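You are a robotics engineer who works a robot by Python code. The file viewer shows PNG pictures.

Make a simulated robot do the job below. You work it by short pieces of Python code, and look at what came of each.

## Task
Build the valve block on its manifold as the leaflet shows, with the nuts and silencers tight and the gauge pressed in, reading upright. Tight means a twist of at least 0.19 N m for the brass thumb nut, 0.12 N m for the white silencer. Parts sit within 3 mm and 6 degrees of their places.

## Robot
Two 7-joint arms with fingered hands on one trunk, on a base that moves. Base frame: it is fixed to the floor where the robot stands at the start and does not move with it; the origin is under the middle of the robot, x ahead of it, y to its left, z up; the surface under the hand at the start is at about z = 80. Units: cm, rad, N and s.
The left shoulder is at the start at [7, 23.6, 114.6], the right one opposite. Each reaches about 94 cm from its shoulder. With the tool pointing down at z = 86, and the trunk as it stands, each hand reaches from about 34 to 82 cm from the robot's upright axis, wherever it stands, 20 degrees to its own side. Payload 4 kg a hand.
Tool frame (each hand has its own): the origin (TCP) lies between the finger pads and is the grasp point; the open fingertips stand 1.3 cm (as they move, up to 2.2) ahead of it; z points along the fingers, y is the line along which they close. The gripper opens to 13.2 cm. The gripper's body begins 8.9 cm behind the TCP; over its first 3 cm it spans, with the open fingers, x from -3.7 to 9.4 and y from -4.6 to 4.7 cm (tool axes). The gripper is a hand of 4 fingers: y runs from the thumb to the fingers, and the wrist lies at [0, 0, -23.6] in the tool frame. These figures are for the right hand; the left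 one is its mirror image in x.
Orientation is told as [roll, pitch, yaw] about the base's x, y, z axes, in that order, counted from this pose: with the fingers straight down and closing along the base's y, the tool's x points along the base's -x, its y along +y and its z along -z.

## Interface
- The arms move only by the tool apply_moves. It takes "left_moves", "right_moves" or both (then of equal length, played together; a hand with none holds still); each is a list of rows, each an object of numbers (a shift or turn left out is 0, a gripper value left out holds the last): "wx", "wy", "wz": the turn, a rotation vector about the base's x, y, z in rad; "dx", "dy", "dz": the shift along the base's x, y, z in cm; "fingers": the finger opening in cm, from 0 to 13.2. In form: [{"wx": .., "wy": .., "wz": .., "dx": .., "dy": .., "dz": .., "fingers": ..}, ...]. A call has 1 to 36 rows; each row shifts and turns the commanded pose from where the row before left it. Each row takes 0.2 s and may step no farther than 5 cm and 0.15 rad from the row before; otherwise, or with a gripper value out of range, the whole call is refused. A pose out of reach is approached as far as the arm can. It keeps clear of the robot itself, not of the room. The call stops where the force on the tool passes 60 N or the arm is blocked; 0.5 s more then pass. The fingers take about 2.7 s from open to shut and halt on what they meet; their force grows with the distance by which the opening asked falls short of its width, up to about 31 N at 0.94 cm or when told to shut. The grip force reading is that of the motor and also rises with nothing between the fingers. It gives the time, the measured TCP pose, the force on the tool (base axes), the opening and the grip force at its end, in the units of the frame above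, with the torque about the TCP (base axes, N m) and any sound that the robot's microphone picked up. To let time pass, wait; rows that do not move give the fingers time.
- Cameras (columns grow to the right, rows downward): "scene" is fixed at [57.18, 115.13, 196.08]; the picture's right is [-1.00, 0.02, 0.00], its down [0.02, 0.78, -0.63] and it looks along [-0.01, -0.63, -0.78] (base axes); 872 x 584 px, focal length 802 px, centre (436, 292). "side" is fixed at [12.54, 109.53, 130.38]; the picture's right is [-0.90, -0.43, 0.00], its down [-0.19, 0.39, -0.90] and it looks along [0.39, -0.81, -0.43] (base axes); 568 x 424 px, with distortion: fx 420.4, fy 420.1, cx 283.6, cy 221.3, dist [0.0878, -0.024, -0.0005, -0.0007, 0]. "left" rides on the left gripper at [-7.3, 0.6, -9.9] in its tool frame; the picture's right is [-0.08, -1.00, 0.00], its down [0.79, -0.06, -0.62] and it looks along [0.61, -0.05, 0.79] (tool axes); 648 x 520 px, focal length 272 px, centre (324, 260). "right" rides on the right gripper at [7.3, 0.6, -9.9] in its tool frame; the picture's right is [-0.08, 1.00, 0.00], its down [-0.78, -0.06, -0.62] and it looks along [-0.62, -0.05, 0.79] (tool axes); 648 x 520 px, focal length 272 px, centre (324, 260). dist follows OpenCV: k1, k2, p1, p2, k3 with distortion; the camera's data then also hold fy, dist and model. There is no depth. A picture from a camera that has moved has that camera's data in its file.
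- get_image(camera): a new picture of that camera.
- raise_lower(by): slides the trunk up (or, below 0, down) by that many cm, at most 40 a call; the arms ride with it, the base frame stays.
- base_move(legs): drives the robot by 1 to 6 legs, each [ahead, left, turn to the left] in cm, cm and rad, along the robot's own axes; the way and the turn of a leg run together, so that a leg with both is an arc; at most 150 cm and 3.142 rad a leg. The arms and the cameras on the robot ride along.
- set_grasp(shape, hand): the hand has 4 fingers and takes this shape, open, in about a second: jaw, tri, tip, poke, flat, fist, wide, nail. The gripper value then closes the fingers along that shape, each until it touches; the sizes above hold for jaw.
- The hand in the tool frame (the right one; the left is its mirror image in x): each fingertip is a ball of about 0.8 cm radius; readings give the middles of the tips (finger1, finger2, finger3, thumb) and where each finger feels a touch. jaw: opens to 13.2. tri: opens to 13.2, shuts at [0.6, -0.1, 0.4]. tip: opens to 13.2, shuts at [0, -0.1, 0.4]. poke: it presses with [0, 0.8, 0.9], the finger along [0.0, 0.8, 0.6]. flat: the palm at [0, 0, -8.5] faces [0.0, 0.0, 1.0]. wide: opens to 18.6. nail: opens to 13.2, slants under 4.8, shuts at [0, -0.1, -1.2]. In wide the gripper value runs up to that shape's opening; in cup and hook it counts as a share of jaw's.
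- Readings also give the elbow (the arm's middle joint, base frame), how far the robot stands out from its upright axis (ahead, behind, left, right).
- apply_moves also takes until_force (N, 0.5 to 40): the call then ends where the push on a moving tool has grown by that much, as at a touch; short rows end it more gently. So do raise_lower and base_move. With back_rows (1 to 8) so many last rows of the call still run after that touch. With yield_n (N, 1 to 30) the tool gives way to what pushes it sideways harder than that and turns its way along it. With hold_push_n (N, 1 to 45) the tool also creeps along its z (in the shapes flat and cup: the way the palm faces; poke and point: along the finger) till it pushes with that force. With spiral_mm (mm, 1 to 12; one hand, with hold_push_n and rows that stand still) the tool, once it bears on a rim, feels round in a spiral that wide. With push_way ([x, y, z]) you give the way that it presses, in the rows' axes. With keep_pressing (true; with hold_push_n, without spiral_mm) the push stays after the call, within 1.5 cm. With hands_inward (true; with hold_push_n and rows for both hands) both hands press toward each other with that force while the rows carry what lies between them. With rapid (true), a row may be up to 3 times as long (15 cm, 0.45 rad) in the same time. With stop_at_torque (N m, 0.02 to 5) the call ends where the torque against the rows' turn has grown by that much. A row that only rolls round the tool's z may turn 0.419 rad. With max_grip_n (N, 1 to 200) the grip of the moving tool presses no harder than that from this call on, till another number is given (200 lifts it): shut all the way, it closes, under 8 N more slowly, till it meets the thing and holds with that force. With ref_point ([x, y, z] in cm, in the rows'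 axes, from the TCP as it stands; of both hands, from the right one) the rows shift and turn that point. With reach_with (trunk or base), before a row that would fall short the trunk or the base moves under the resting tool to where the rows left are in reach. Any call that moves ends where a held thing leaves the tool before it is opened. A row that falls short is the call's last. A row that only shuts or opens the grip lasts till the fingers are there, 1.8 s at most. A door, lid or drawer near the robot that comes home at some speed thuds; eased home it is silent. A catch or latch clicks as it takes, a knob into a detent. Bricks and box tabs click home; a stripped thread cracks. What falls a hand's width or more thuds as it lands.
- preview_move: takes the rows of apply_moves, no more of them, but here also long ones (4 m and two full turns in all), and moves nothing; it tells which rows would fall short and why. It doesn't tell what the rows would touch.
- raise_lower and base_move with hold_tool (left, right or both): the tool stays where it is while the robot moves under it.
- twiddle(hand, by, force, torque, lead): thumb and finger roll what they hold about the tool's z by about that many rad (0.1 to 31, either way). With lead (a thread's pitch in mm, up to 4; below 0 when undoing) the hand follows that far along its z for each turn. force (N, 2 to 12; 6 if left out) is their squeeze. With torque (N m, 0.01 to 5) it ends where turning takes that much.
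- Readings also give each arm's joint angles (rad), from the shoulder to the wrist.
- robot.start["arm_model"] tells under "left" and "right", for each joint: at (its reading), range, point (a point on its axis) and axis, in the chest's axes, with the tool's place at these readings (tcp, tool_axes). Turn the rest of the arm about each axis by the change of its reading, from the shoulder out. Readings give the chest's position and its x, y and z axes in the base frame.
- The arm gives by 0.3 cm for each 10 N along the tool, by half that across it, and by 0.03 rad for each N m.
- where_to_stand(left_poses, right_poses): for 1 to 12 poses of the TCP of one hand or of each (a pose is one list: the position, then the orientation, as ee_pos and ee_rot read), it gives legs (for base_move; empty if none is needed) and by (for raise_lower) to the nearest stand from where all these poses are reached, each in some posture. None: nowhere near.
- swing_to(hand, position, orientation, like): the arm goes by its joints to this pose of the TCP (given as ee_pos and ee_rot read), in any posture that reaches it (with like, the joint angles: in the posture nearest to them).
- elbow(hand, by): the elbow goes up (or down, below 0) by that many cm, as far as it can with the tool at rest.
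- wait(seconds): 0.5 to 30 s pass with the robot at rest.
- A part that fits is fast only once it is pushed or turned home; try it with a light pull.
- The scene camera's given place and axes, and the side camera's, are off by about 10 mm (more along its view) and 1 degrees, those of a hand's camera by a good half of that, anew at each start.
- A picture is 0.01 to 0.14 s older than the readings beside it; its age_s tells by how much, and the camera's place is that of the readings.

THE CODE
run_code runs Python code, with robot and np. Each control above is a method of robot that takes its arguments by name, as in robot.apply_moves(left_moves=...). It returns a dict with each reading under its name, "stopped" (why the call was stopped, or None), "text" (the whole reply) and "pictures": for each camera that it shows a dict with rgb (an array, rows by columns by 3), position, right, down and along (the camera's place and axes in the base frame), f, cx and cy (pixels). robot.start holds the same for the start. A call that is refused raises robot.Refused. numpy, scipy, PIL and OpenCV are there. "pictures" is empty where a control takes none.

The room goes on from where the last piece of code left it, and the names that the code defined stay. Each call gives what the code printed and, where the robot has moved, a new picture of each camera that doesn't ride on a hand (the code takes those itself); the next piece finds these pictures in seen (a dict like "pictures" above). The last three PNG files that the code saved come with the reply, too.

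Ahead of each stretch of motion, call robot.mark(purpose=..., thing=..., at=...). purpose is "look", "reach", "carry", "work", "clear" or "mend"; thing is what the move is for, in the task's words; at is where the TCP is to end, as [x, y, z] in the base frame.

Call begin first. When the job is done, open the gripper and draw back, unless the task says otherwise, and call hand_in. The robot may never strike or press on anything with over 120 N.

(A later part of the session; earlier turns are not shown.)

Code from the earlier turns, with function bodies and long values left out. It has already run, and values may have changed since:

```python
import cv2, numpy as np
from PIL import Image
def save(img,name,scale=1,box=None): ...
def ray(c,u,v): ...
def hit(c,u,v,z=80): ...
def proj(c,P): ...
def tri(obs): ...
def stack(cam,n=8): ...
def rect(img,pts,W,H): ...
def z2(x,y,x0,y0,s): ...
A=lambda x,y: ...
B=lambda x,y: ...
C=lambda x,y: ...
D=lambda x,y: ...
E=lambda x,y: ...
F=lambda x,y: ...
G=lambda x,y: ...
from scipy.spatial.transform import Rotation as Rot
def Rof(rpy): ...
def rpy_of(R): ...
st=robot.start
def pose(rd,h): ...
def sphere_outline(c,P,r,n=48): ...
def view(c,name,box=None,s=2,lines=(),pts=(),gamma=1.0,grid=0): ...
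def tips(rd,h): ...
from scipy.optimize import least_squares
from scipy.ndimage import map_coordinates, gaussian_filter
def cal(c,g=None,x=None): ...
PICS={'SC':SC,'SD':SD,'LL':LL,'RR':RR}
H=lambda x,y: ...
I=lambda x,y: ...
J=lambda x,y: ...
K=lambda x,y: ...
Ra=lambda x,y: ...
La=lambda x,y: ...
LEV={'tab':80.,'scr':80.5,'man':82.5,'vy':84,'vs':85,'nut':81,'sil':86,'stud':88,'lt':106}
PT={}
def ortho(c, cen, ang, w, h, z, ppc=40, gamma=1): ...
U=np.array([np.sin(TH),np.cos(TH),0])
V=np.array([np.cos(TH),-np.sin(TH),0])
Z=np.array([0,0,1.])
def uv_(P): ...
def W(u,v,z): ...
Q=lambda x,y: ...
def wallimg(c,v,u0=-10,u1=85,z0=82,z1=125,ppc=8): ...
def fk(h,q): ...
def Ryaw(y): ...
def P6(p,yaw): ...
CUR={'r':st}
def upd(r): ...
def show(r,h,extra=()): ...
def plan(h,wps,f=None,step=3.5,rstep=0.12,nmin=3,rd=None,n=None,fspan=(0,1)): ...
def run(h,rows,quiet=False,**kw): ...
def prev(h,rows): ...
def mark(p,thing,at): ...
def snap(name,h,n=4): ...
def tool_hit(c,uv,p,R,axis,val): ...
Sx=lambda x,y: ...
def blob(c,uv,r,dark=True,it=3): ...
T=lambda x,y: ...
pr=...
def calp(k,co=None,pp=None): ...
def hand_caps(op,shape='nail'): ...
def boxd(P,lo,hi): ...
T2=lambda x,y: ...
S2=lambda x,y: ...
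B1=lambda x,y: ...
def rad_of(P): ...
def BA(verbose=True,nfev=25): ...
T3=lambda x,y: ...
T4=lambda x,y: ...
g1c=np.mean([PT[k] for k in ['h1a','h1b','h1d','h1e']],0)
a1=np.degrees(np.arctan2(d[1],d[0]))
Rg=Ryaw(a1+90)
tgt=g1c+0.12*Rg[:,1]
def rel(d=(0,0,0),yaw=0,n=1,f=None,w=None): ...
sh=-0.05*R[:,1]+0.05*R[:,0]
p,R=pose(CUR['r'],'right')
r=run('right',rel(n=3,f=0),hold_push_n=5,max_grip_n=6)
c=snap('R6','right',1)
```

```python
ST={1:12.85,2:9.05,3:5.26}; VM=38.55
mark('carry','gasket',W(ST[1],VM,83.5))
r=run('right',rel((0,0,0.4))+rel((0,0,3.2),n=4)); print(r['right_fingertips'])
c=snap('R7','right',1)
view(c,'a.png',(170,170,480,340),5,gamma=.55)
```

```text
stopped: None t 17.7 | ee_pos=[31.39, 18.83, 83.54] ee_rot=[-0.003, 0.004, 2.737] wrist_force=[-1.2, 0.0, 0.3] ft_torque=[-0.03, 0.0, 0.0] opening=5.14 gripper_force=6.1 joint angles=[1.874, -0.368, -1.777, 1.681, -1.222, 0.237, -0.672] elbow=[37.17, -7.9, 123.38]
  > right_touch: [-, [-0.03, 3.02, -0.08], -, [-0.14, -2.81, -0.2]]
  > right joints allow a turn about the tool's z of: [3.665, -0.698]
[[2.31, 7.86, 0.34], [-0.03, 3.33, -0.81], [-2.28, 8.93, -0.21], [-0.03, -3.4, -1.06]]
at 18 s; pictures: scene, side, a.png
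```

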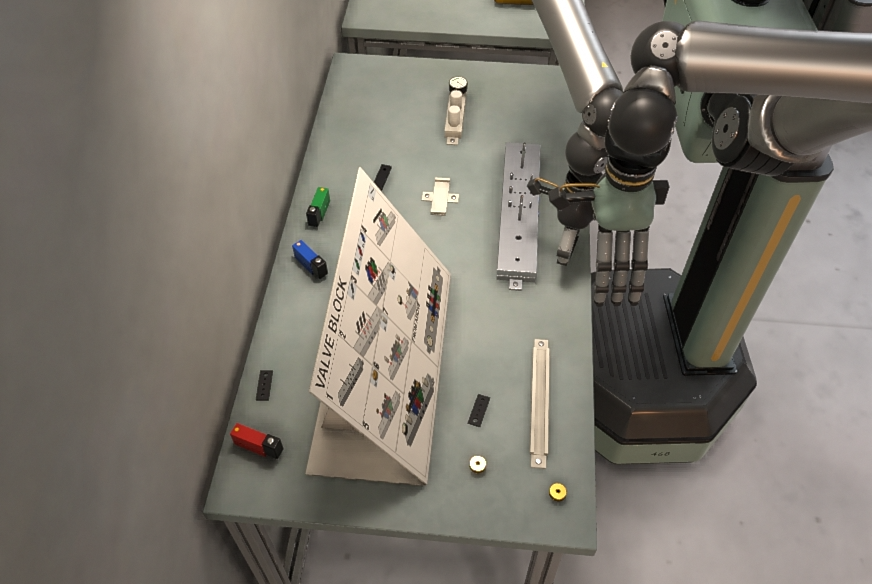

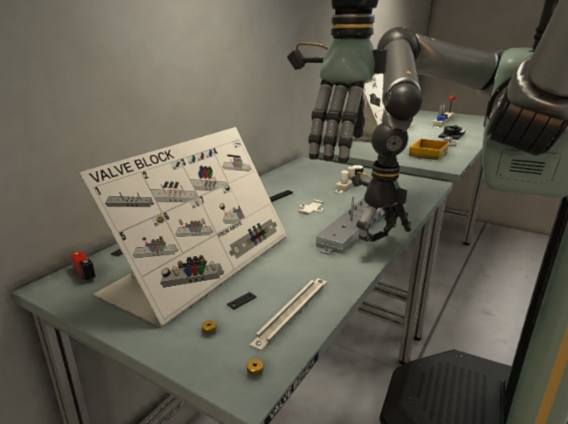

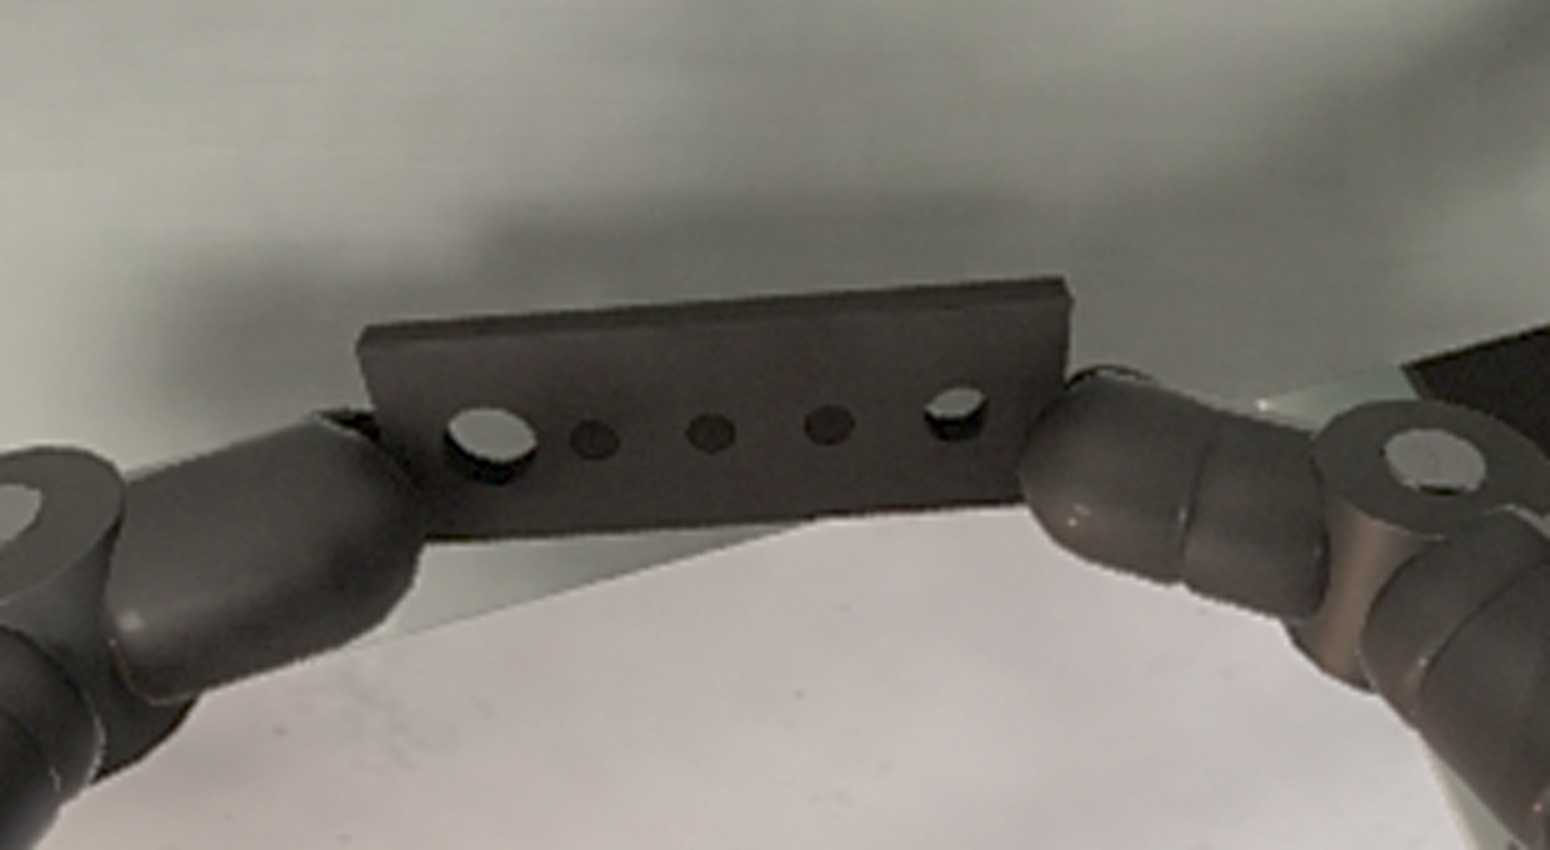

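```python
def yaw_of(R): return np.degrees(np.arctan2(-R[0,1],R[1,1]))
def planY(h,wps,**kw):
    """like plan, but turns only about the vertical, so that noise in the tilt reading is not commanded"""
    p0,R0=pose(CUR['r'],h); y0=yaw_of(R0)
    return plan(h,[(w[0],None if w[1] is None else Rot.from_rotvec([0,0,np.radians(w[1]-y0)]).as_matrix()@R0) for w in wps],**kw)
rows=planY('right',[(W(19,30.5,89.5),132),(W(ST[1],VM,91),83.25)],f=4.75,step=2.5,rstep=0.11)
prev('right',rows)
r=run('right',rows); print(r['right_fingertips'])
c=snap('R8','right',1)
view(c,'a.png',None,2,[],[proj(c,PT[k]) for k in list(pr)+['pin1n','pin2n','stud1top','stud2top']],gamma=.8)
```

```text
14 rows: every row is in reach
right fingertips at the last pose, as now bent (base frame): [[31.7, 6.9, 90.7], [36.5, 8.7, 91.8], [31.2, 11.6, 91.1], [43.1, 7.9, 92.1]]
stopped: None t 21.1 | ee_pos=[39.9, 8.16, 90.88] ee_rot=[-0.001, 0.006, 1.456] wrist_force=[-0.4, -0.9, -0.6] ft_torque=[0.0, -0.01, -0.02] opening=5.15 gripper_force=6.2 joint angles=[2.042, -0.019, -1.799, 1.84, -1.218, 0.391, 0.421] elbow=[38.11, -19.69, 130.07]
  > right_touch: [-, [0.01, 2.98, 0.02], -, [-0.12, -2.81, -0.22]]
  > right joints allow a turn about the tool's z of: [2.618, -3.665]
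[[2.31, 7.86, 0.34], [-0.03, 3.33, -0.81], [-2.24, 8.62, -0.03], [-0.03, -3.4, -1.06]]
at 21 s; pictures: scene, side, a.png
```

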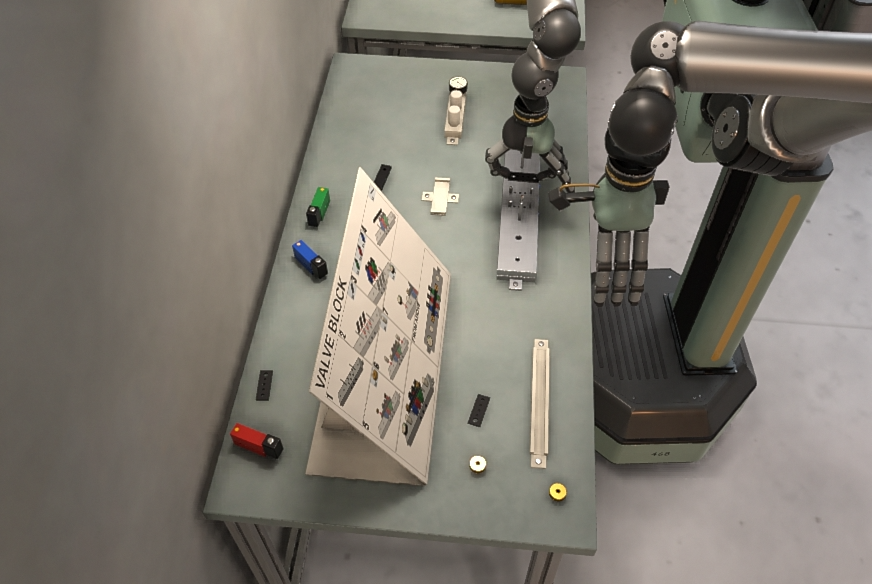

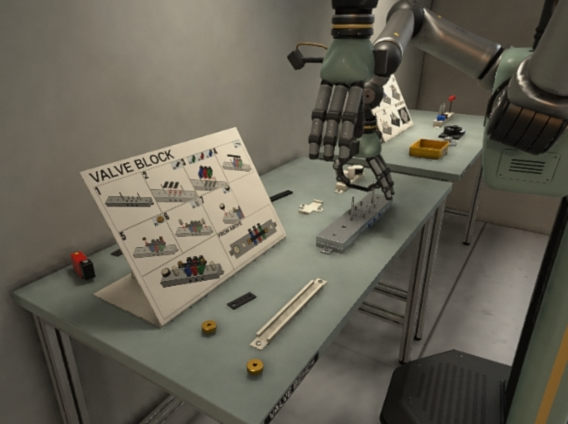

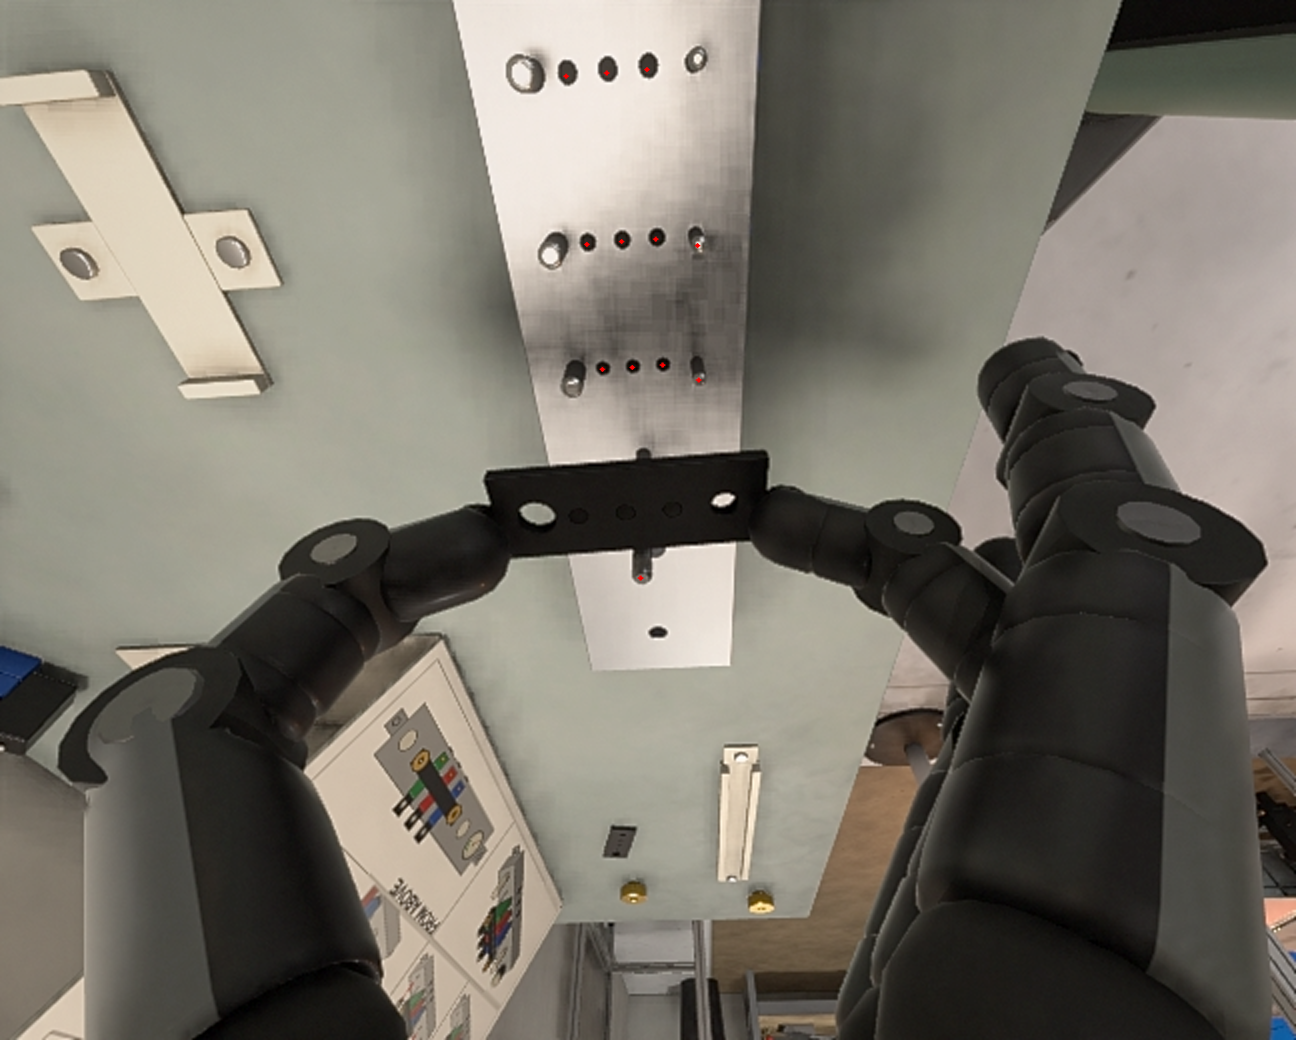

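```python
def find_edges(c,P,Tn,rng=3.0,sign=0,chan=None,sm=0.6):
    img=c['rgb'].astype(float); g=img.mean(2) if chan is None else chan(img); g=gaussian_filter(g,sm)
    a=proj(c,P); b=proj(c,P+0.02*Tn); t=b-a; t/=np.linalg.norm(t,axis=1)[:,None]; n=np.stack([-t[:,1],t[:,0]],1)
    s=np.arange(-rng-1,rng+1.01,0.1); out=[];w=[]
    for i in range(len(a)):
        pr_=np.mean([map_coordinates(g,[a[i,1]+s*n[i,1]+k*t[i,1],a[i,0]+s*n[i,0]+k*t[i,0]],order=1) for k in(-.7,0,.7)],0)
        gr=pr_[10:]-pr_[:-10]; ss=s[5:-5]; gr=np.abs(gr) if sign==0 else sign*gr
        gr[np.abs(ss)>rng]=0; j=np.argmax(gr); m=(np.abs(ss-ss[j])<1.3); ww=np.clip(gr-0.4*gr[j],0,None)*m
        out.append(a[i]+n[i]*((ww*ss).sum()/max(ww.sum(),1e-9))); w.append(gr[j])
    return np.array(out),n,np.array(w)
def seg(a,b,n=10,t0=.08,t1=.92):
    a,b=np.array(a,float),np.array(b,float); t=np.linspace(t0,t1,n)[:,None]; d=(b-a)/np.linalg.norm(b-a); return a+(b-a)*t,np.tile(d,(n,1))
def arc(cn,r,a0,a1,n=8):
    t=np.radians(np.linspace(a0,a1,n)); return np.array(cn,float)+r*np.stack([np.cos(t),np.sin(t),0*t],1),np.stack([-np.sin(t),np.cos(t),0*t],1)
def cat(L): return np.vstack([l[0] for l in L]),np.vstack([l[1] for l in L])
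def fit_pose(c,model,p0,R0,sig=(1,1,1,.1,.1,.1),pts=None,rngs=(4,2.5,1.5),minw=4,chan=None,name=None,box=None,s=6,gamma=.6):
    """model: (points, tangents) in the thing's frame; pts: list of (point, pixel). sig: priors (cm, rad) in the thing's axes"""
    x=np.zeros(6); sig=np.array(sig,float)
    def ps(x): return p0+R0@x[:3],R0@Rot.from_rotvec(x[3:]).as_matrix()
    for rng in rngs:
        p,R=ps(x)
        if model is not None:
            e,n,w=find_edges(c,p+model[0]@R.T,model[1]@R.T,rng,chan=chan); ok=w>minw
        def f(x):
            p,R=ps(x); r=[x/sig]
            if model is not None: r.append((((proj(c,p+model[0]@R.T)-e)*n).sum(1))[ok]/0.4)
            if pts: r.append((proj(c,p+np.array([q[0] for q in pts])@R.T)-np.array([q[1] for q in pts])).ravel()/0.25)
            return np.concatenate(r)
        so=least_squares(f,x,loss='soft_l1',f_scale=1.0); x=so.x
    p,R=ps(x); rms=np.sqrt(np.mean(f(x)[6:]**2))
    if name:
        a=view(c,None,box,s,pts=list(proj(c,p+model[0]@R.T)) if model is not None else [proj(c,p+R@np.array(q[0])) for q in pts],gamma=gamma); Image.fromarray(a).save(name)
    return p,R,rms
# manifold frame: x along V (toward thick pins), y along U, z up, origin at the middle station on the top face
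MR=np.stack([V,U,Z],1); MO=W(9.04,38.49,LEV['man']); PITCH=3.785
def ports(stations): return [np.array([0.09+d,(2-s)*PITCH,0]) for s in stations for d in(-1,0,1)]
def man_pose(c,stations=(1,2,3),extra=(),edges=None,skip=()):
    pts=[]
    for i,P in enumerate(ports(stations)):
        if i in skip: continue
        Pw=MO+MR@P; uv=proj(c,Pw)
        if not(12<uv[0]<636 and 12<uv[1]<508): continue
        rr_=0.36*c['f']/((Pw-c['position'])@c['along'])
        pts.append((P,blob(c,uv,rr_,it=6)))
    pts+=list(extra)
    p,R,rms=fit_pose(c,edges,MO,MR,sig=(.3,.3,.3,.006,.006,.02),pts=pts,rngs=(3,1.5))
    print('manifold fit',len(pts),'rms',round(rms,2),'shift',MR.T@(p-MO),'rot deg',np.degrees(Rot.from_matrix(MR.T@R).as_rotvec()))
    return p,R
GL,GW,GT=2.89,1.06,0.3
def gasket_model(side):
    """x toward big hole, origin on top face; side=+1 when the camera is on the +y side"""
    s=side; L=[seg((-GL,s*GW,-GT),(GL,s*GW,-GT),14),seg((-GL,-s*GW,0),(GL,-s*GW,0),12,.15,.85),seg((GL,s*GW,0),(GL,0.3*s,0),4,.2,.9),seg((-GL,s*GW,0),(-GL,0.3*s,0),4,.2,.9)]
    for x,r_ in((2,.405),(-2,.28)):
        L+=[arc((x,0,0),r_,90*s-55,90*s+55,7),arc((x,0,-GT),r_,-90*s-50,-90*s+50,7)]
    return cat(L)
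def held_gasket(c,h,bigdir,name='a.png'):
    p,R=pose(c['rd'],h); ex=R[:,1]*bigdir; ez=-R[:,2]; Rg=np.stack([ex,np.cross(ez,ex),ez],1)
    side=np.sign((c['position']-p)@Rg[:,1]); p0=p+R@np.array(HG0[h])
    pg,Rg,rms=fit_pose(c,gasket_model(side),p0,Rg,sig=(.5,.5,.3,.1,.02,.1),rngs=(5,3,2,1.2),name=name,box=(220,200,430,310),s=7)
    HG0[h]=R.T@(pg-p); print('gasket rms',round(rms,2),'in tool',HG0[h]); return pg,Rg
HG0={'right':(0.2,0,-0.05),'left':(0,0,-0.05)}
def offs(pm,Rm,pg,Rg,s):
    o=Rm.T@(pg-pm)-np.array([0,(2-s)*PITCH,0]); e=np.degrees(Rot.from_matrix(Rm.T@Rg).as_rotvec()); print('offset v,u,z',o,'rot deg (v,u,z)',e); return o,e
c=cal(PICS['R8']); pm,Rm=man_pose(c); pg,Rg=held_gasket(c,'right',-1); o,e=offs(pm,Rm,pg,Rg,1)
L=[]
for s in(1,2,3):
    for v_,r_ in((2,.31),(-2,.21)):
        for z_ in(0,1.2): L.append(proj(c,pm+arc((v_,(2-s)*PITCH,z_),r_,0,360,30)[0]@Rm.T))
view(c,'b.png',(235,15,385,215),6,L,gamma=1)
```

```text
manifold fit 9 rms 0.25 shift [-0.08 -0.05  0.07] rot deg [-0.1  -0.   -0.42]
gasket rms 0.63 in tool [ 0.08  0.25 -0.17]
offset v,u,z [-0.03 -0.07  8.08] rot deg (v,u,z) [ 1.45 -0.66  1.13]
at 21 s; pictures: a.png, b.png
```

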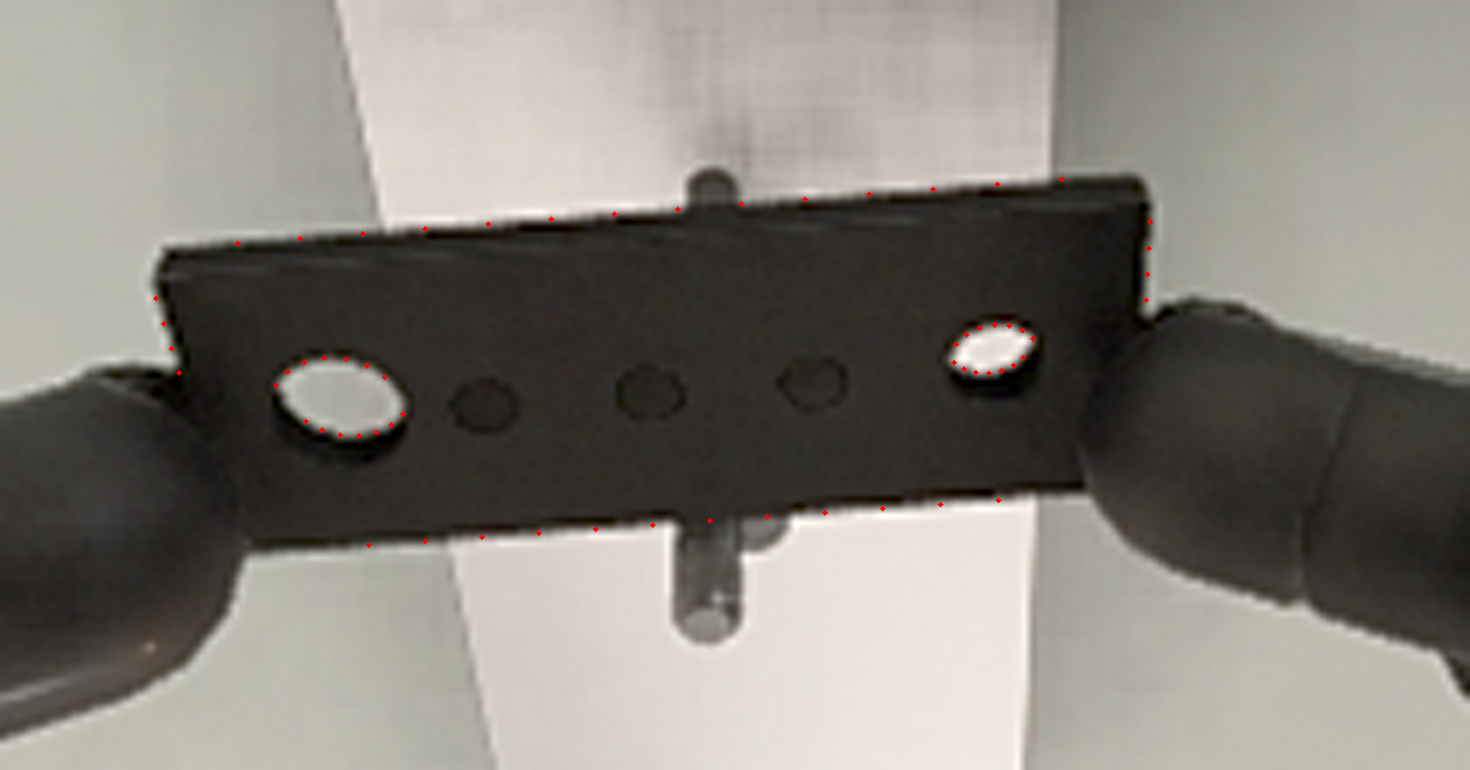

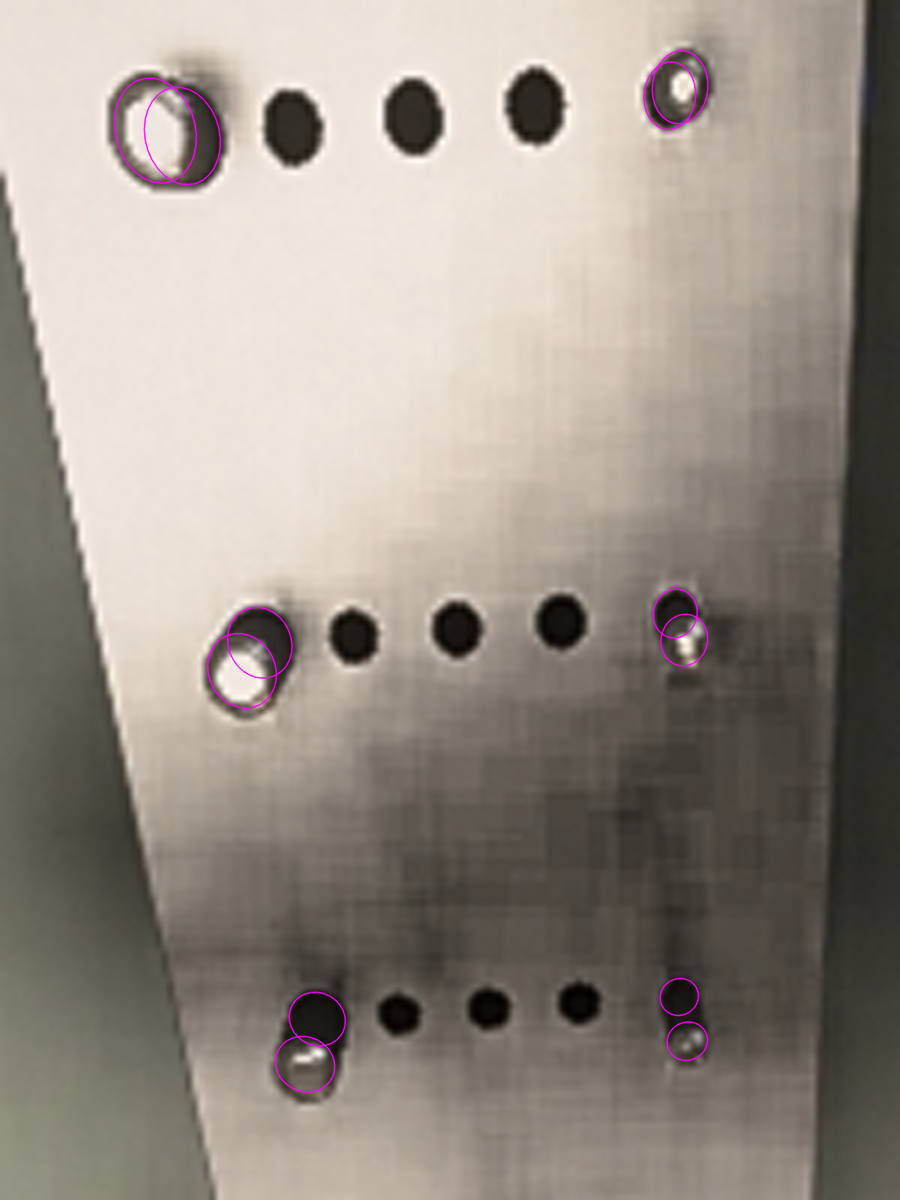

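```python
def fix(h,o,e,dz,Rm,pg,n=None,**kw):
    """rows that take the held thing's middle by -o (v,u) and dz, and turn it by -e about the vertical"""
    p,R=pose(CUR['r'],h); Rz=Rot.from_rotvec([0,0,-np.radians(e[2])]).as_matrix()
    tgt=pg+Rm@np.array([-o[0],-o[1],0])+np.array([0,0,dz]); return plan(h,[(tgt+Rz@(p-pg),Rz@R)],n=n,**kw)
r=run('right',fix('right',o,e,-(o[2]-2.2),Rm,pg,step=2.0))
c=snap('R9','right',1); c=cal(PICS['R9']); pm,Rm=man_pose(c,(2,3)); pg,Rg=held_gasket(c,'right',-1); o,e=offs(pm,Rm,pg,Rg,1)
def pinlines(c,pm,Rm,ss=(1,2,3)):
    return [proj(c,pm+arc((v_,(2-s)*PITCH,z_),r_,0,360,30)[0]@Rm.T) for s in ss for v_,r_ in((2,.33),(-2,.21)) for z_ in(0,1.3)]
view(c,'b.png',(190,0,460,320),4,pinlines(c,pm,Rm),gamma=.9)
```

```text
stopped: None t 22.5 | ee_pos=[39.85, 8.2, 85.11] ee_rot=[-0.003, 0.006, 1.428] wrist_force=[-0.2, 0.4, -0.3] ft_torque=[0.06, 0.03, -0.03] opening=5.15 gripper_force=5.7 joint angles=[1.955, -0.052, -1.883, 1.834, -1.155, 0.281, 0.456] elbow=[39.51, -18.99, 126.49]
  > right_touch: [-, [0.0, 3.04, -0.01], -, [-0.03, -2.8, -0.28]]
  > right joints allow a turn about the tool's z of: [2.618, -3.665]
manifold fit 6 rms 0.22 shift [-0.04  0.08  0.02] rot deg [ 0.06  0.02 -0.39]
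gasket rms 0.81 in tool [-0.09  0.16 -0.18]
offset v,u,z [-0.03  0.02  2.37] rot deg (v,u,z) [ 1.5  -0.61 -0.15]
at 22 s; pictures: scene, side, a.png, b.png
```

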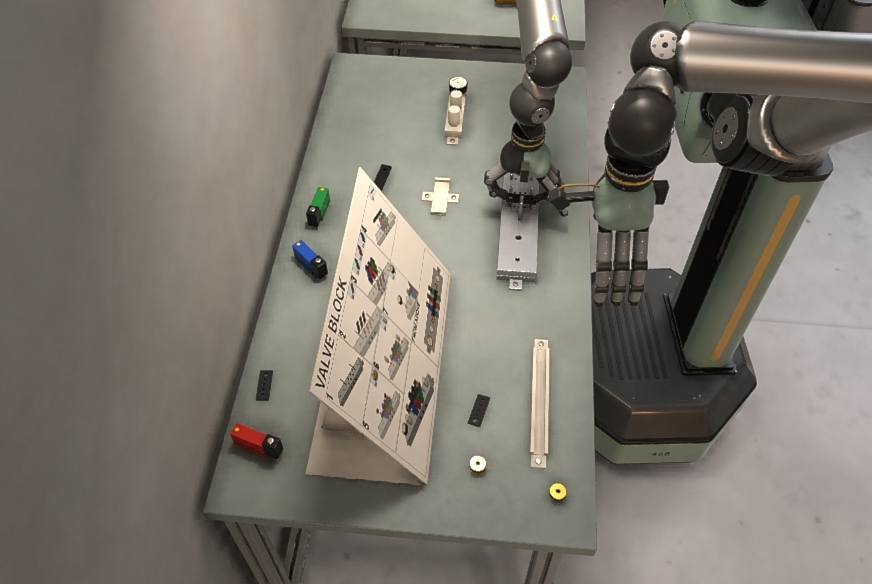

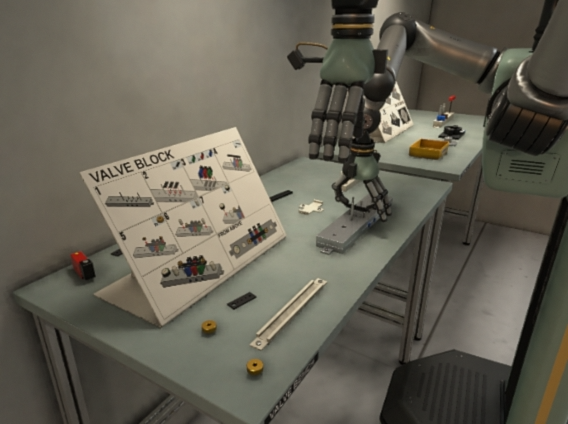

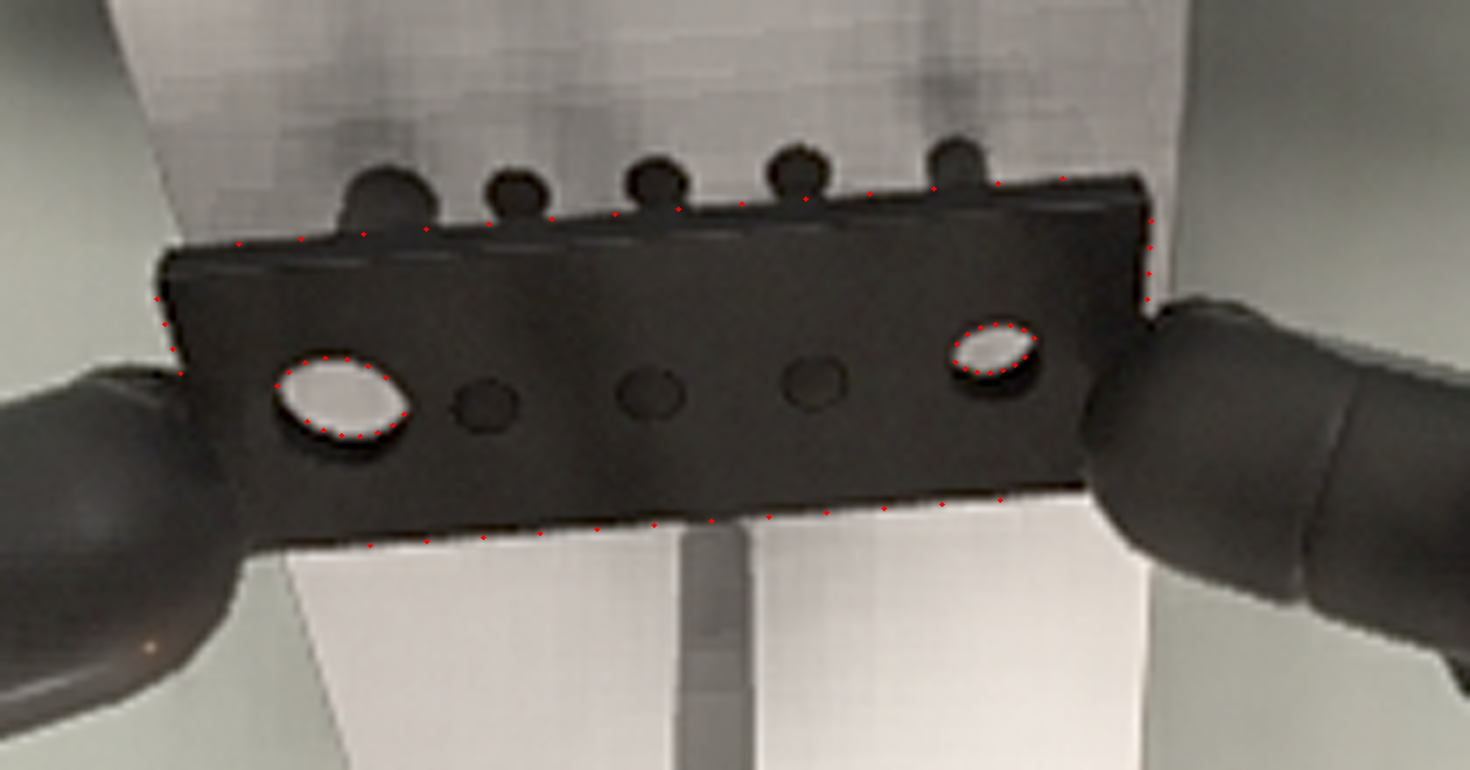

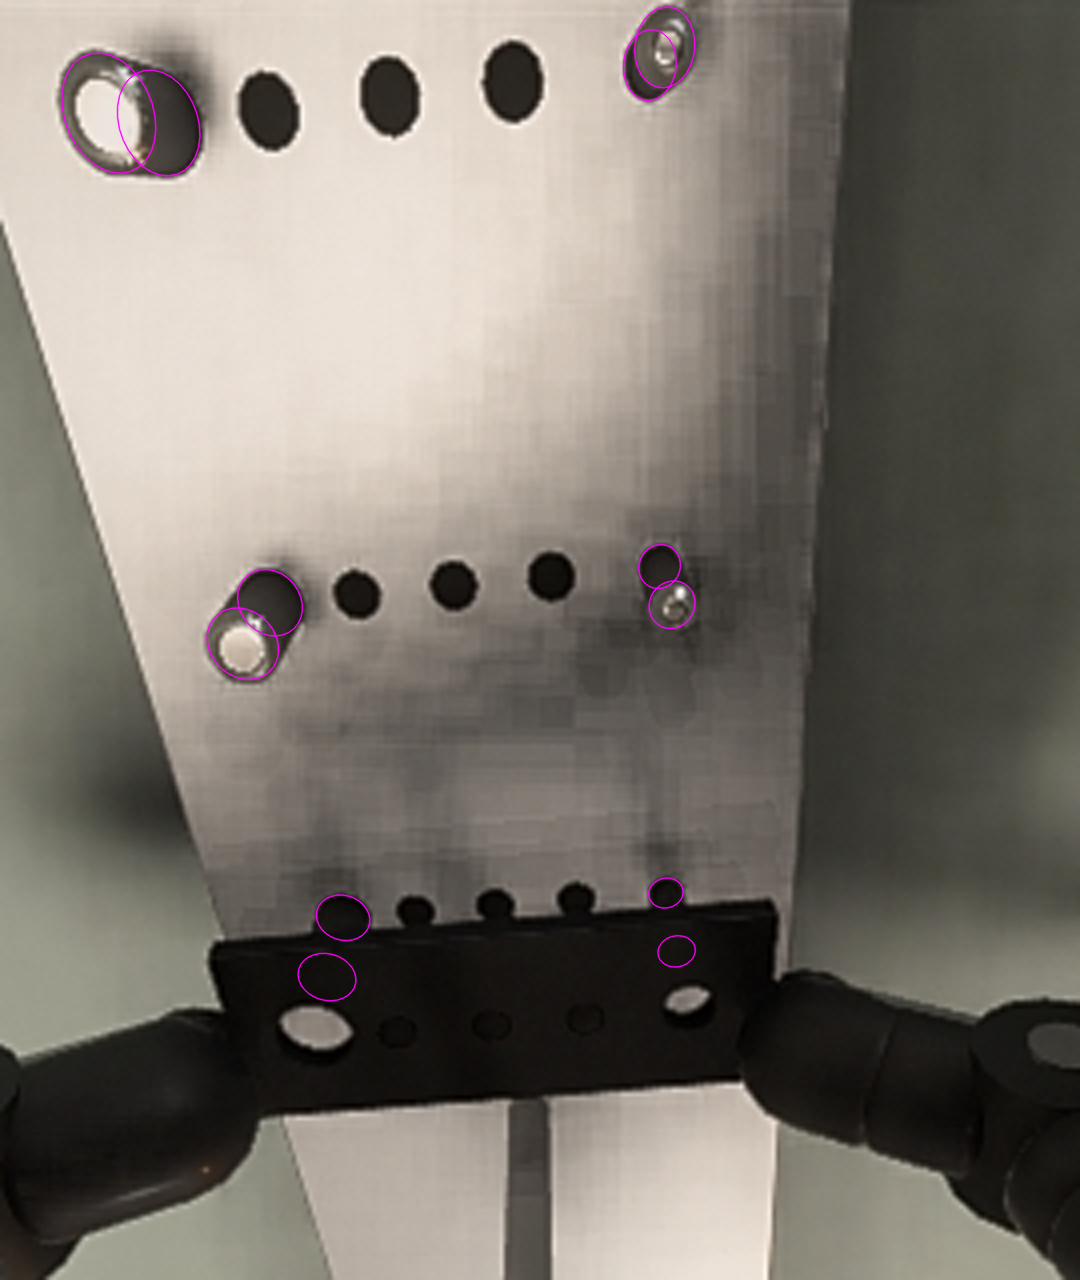

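```python
for k in ['RR','R1','R2','R3','R4','R5','R6','R7','R8','R9']:
    p,R=pose(PICS[k]['rd'],'right'); cc=PICS[k]; print(k,np.round(R.T@(cc['position']-p),3).tolist(),np.round(R.T@cc['along'],4).tolist(),np.round(R.T@cc['right'],4).tolist())
r=run('right',rel(Rm@np.array([0.03,-0.02,-0.5]),n=2)+rel((0,0,-1.8),n=9),until_force=2.5)
c=snap('R10','right',1); c=cal(PICS['R10']); pm,Rm=man_pose(c,(2,3)); pg,Rg=held_gasket(c,'right',-1); o,e=offs(pm,Rm,pg,Rg,1)
```

```text
RR [7.269, 0.657, -9.877] [-0.6153, -0.048, 0.7869] [-0.0774, 0.997, 0.0003]
R1 [7.162, 0.768, -9.824] [-0.6153, -0.0471, 0.7869] [-0.0778, 0.997, -0.0011]
R2 [7.288, 0.373, -9.759] [-0.6156, -0.0454, 0.7867] [-0.0782, 0.9969, -0.0036]
R3 [7.093, 0.39, -9.749] [-0.6135, -0.0468, 0.7883] [-0.0759, 0.9971, 0.0001]
R4 [7.201, 0.375, -9.865] [-0.6142, -0.0471, 0.7877] [-0.0775, 0.9969, -0.0009]
R5 [7.331, 0.526, -9.806] [-0.6138, -0.0455, 0.7882] [-0.0762, 0.9971, -0.0016]
R6 [7.338, 0.518, -9.799] [-0.6144, -0.0449, 0.7878] [-0.074, 0.9972, -0.0007]
R7 [7.285, 0.403, -9.802] [-0.6163, -0.0513, 0.7858] [-0.08, 0.9968, 0.0024]
R8 [7.177, 0.78, -9.878] [-0.614, -0.0511, 0.7877] [-0.0803, 0.9968, 0.0021]
R9 [7.036, 0.644, -9.87] [-0.6162, -0.048, 0.7861] [-0.0771, 0.997, 0.0004]
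stopped: stopped in row 11 (right hand): the force on the tool changed by as much as was asked; the commanded pose now lies on the row's line, as far along as the tool got t 25.1 | ee_pos=[39.79, 8.16, 83.28] ee_rot=[-0.001, 0.006, 1.428] wrist_force=[0.2, 0.4, 0.3] ft_torque=[0.0, 0.04, 0.02] opening=5.14 gripper_force=5.8 joint angles=[1.918, -0.063, -1.909, 1.826, -1.141, 0.244, 0.452] elbow=[39.71, -18.52, 125.33]
  > right_touch: [-, [0.03, 2.94, -0.04], -, [-0.16, -2.94, -0.16]]
  > right joints allow a turn about the tool's z of: [2.618, -3.665]
  > stopped in row 11 (right hand): the force on the tool changed by as much as was asked; the commanded pose now lies on the row's line, as far along as the tool got
Traceback (most recent call last):
  File "code31", line 5, in <module>
    c=snap('R10','right',1); c=cal(PICS['R10']); pm,Rm=man_pose(c,(2,3)); pg,Rg=held_gasket(c,'right',-1); o,e=offs(pm,Rm,pg,Rg,1)
                                                       ~~~~~~~~^^^^^^^^^
  File "code29", line 45, in man_pose
    pts.append((P,blob(c,uv,rr_,it=6)))
                  ~~~~^^^^^^^^^^^^^^^
  File "code15", line 8, in blob
    bg=np.median(a[(d>r-1)&(d<r+1)]); fg=np.percentile(a[d<r],5)
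                 ~^^^^^^^^^^^^^^^^^
IndexError: boolean index did not match indexed array along axis 0; size of axis is 0 but size of corresponding boolean axis is 32
at 25 s; pictures: scene, side
```

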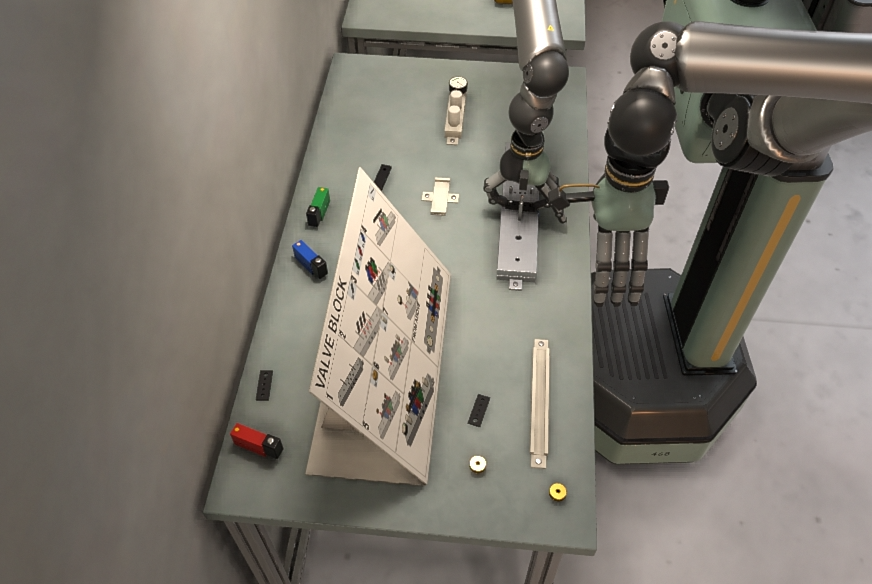

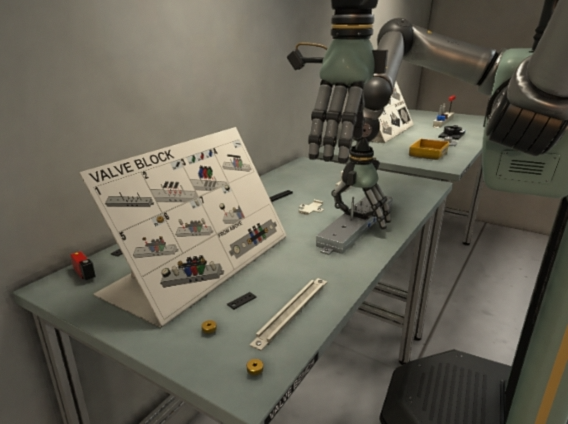

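```python
def man_pose(c,stations=(1,2,3),extra=(),edges=None,skip=()):
    pts=[]
    for i,P in enumerate(ports(stations)):
        if i in skip: continue
        Pw=MO+MR@P; uv=proj(c,Pw); rr_=0.36*c['f']/((Pw-c['position'])@c['along']); m=rr_+8
        if not(m<uv[0]<648-m and m<uv[1]<520-m): continue
        try: pts.append((P,blob(c,uv,rr_,it=6)))
        except Exception: pass
    pts+=list(extra)
    p,R,rms=fit_pose(c,edges,MO,MR,sig=(.2,.2,.1,.004,.004,.01),pts=pts,rngs=(3,1.5))
    print('manifold fit',len(pts),'rms',round(rms,2),'shift',MR.T@(p-MO),'rot deg',np.degrees(Rot.from_matrix(MR.T@R).as_rotvec()))
    return p,R
MR=Rot.from_rotvec([0,0,np.radians(-0.35)]).as_matrix()@MR; MO=MO+MR@np.array([-0.05,0,0.05])
MOUNT={'right':np.array([7.25,0.56,-9.83]),'left':np.array([-7.25,0.56,-9.83])}
def cam_tool(c):
    """tool pose that goes with a picture's own camera data"""
    c0=PICS[c] if isinstance(c,str) else c; h=c0['g']; sg=1 if h=='right' else -1
    al=np.array([-0.6150*sg,-0.0476,0.7871]); rt=np.array([-0.0774,0.997*sg,0.]); rt-=al*(rt@al); rt/=np.linalg.norm(rt); al/=np.linalg.norm(al)
    Mt=np.stack([rt,np.cross(al,rt),al],1); M=np.stack([c0['right'],c0['down'],c0['along']],1); Uu,_,Vt=np.linalg.svd(M@Mt.T); R=Uu@Vt
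    return c0['position']-R@MOUNT[h],R
print(cam_tool('LL'),pose(st,'left'))
c=cal(PICS['R10']); pm,Rm=man_pose(c,(2,3)); pg,Rg=held_gasket(c,'right',-1); o,e=offs(pm,Rm,pg,Rg,1)
```

```text
(array([ 33.22,  45.06, 112.71]), array([[-1., -0., -0.],
       [-0.,  1., -0.],
       [ 0., -0., -1.]])) (array([ 33.04,  45.17, 112.66]), array([[-1.,  0., -0.],
       [ 0.,  1., -0.],
       [ 0., -0., -1.]]))
manifold fit 4 rms 0.2 shift [-0.09 -0.02 -0.06] rot deg [ 0.01 -0.01 -0.05]
gasket rms 1.06 in tool [ 0.01  0.2  -0.07]
offset v,u,z [-0.03 -0.03  0.46] rot deg (v,u,z) [1.99 0.14 0.19]
at 25 s; pictures: a.png
```

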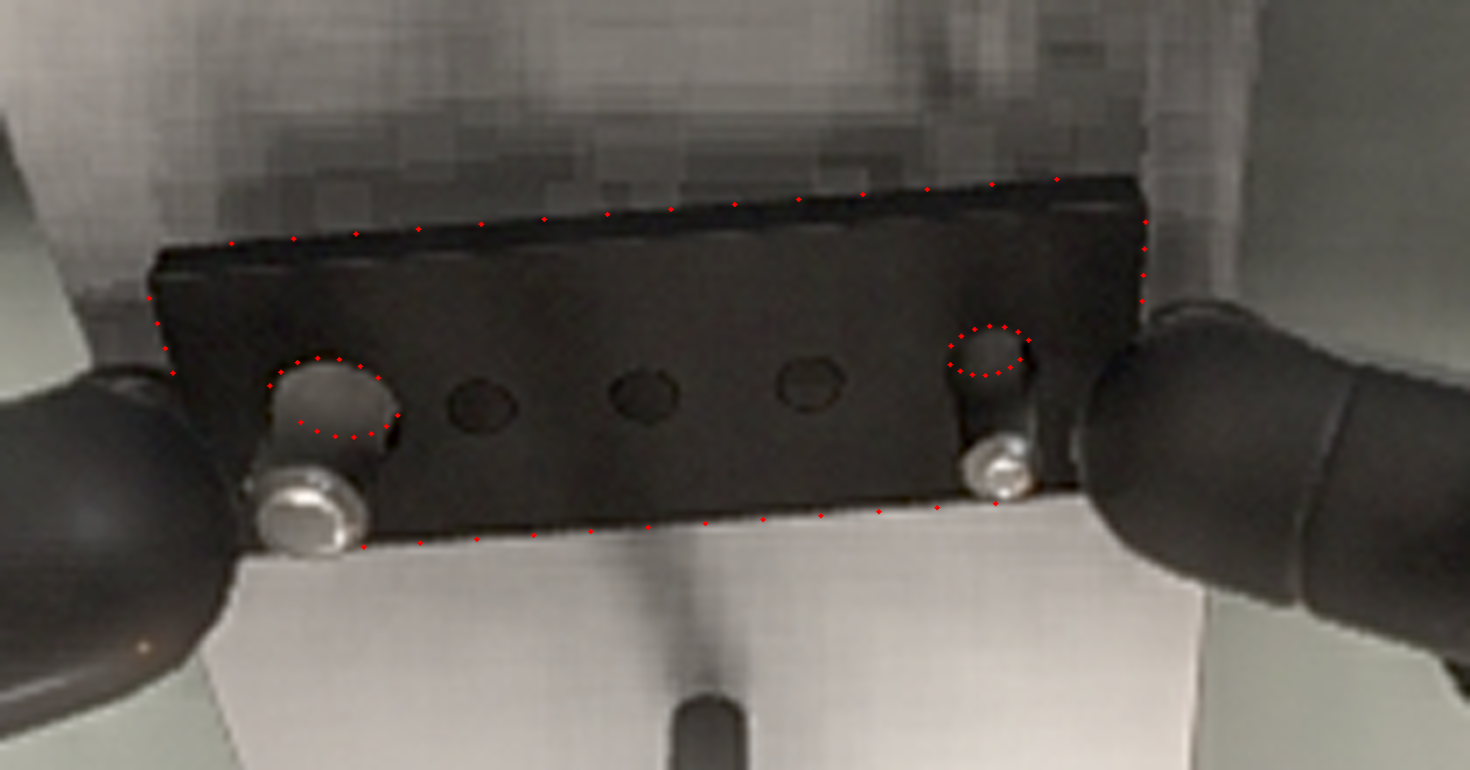

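```python
park=np.array([33,-38,106.])
mark('clear','gasket',park)
r=run('right',rel((0,0,0.0),f=5.7)+rel((0,0,0.3),f=6.2)+rel((0,0,0.9),f=6.6)+rel((0,0,1.8),f=6.6)+rel((0,0,2.5)))
c=snap('R11','right',1); view(c,'a.png',(190,60,460,320),5,gamma=.7)
rows=planY('right',[(pose(r,'right')[0]+[0,-2,6],83),(park,45)],f=10)
prev('right',rows)
```

```text
stopped: None t 27.2 | ee_pos=[39.69, 8.17, 88.8] ee_rot=[-0.003, 0.004, 1.428] wrist_force=[-0.4, -0.6, 0.4] ft_torque=[-0.01, -0.01, -0.02] opening=6.61 gripper_force=0.0 joint angles=[2.007, -0.03, -1.819, 1.845, -1.204, 0.346, 0.454] elbow=[38.8, -19.61, 128.3]
  > right joints allow a turn about the tool's z of: [2.618, -3.665]
18 rows: right hand would fall short: row 16, 17, 18 (row 16: joint 1, 5 at its end (1 is at the shoulder); short by 3.1 cm and 0.035 rad; another posture of the arm reaches the last pose; with reach_with the robot looks for a place from which the rows are in reach)
right fingertips at the last pose, as now bent (base frame): [[24.2, -32.3, 107.1], [30.2, -35.0, 105.8], [27.6, -29.1, 107.1], [36.1, -40.9, 106.0]]
at 27 s; pictures: scene, side, a.png
```

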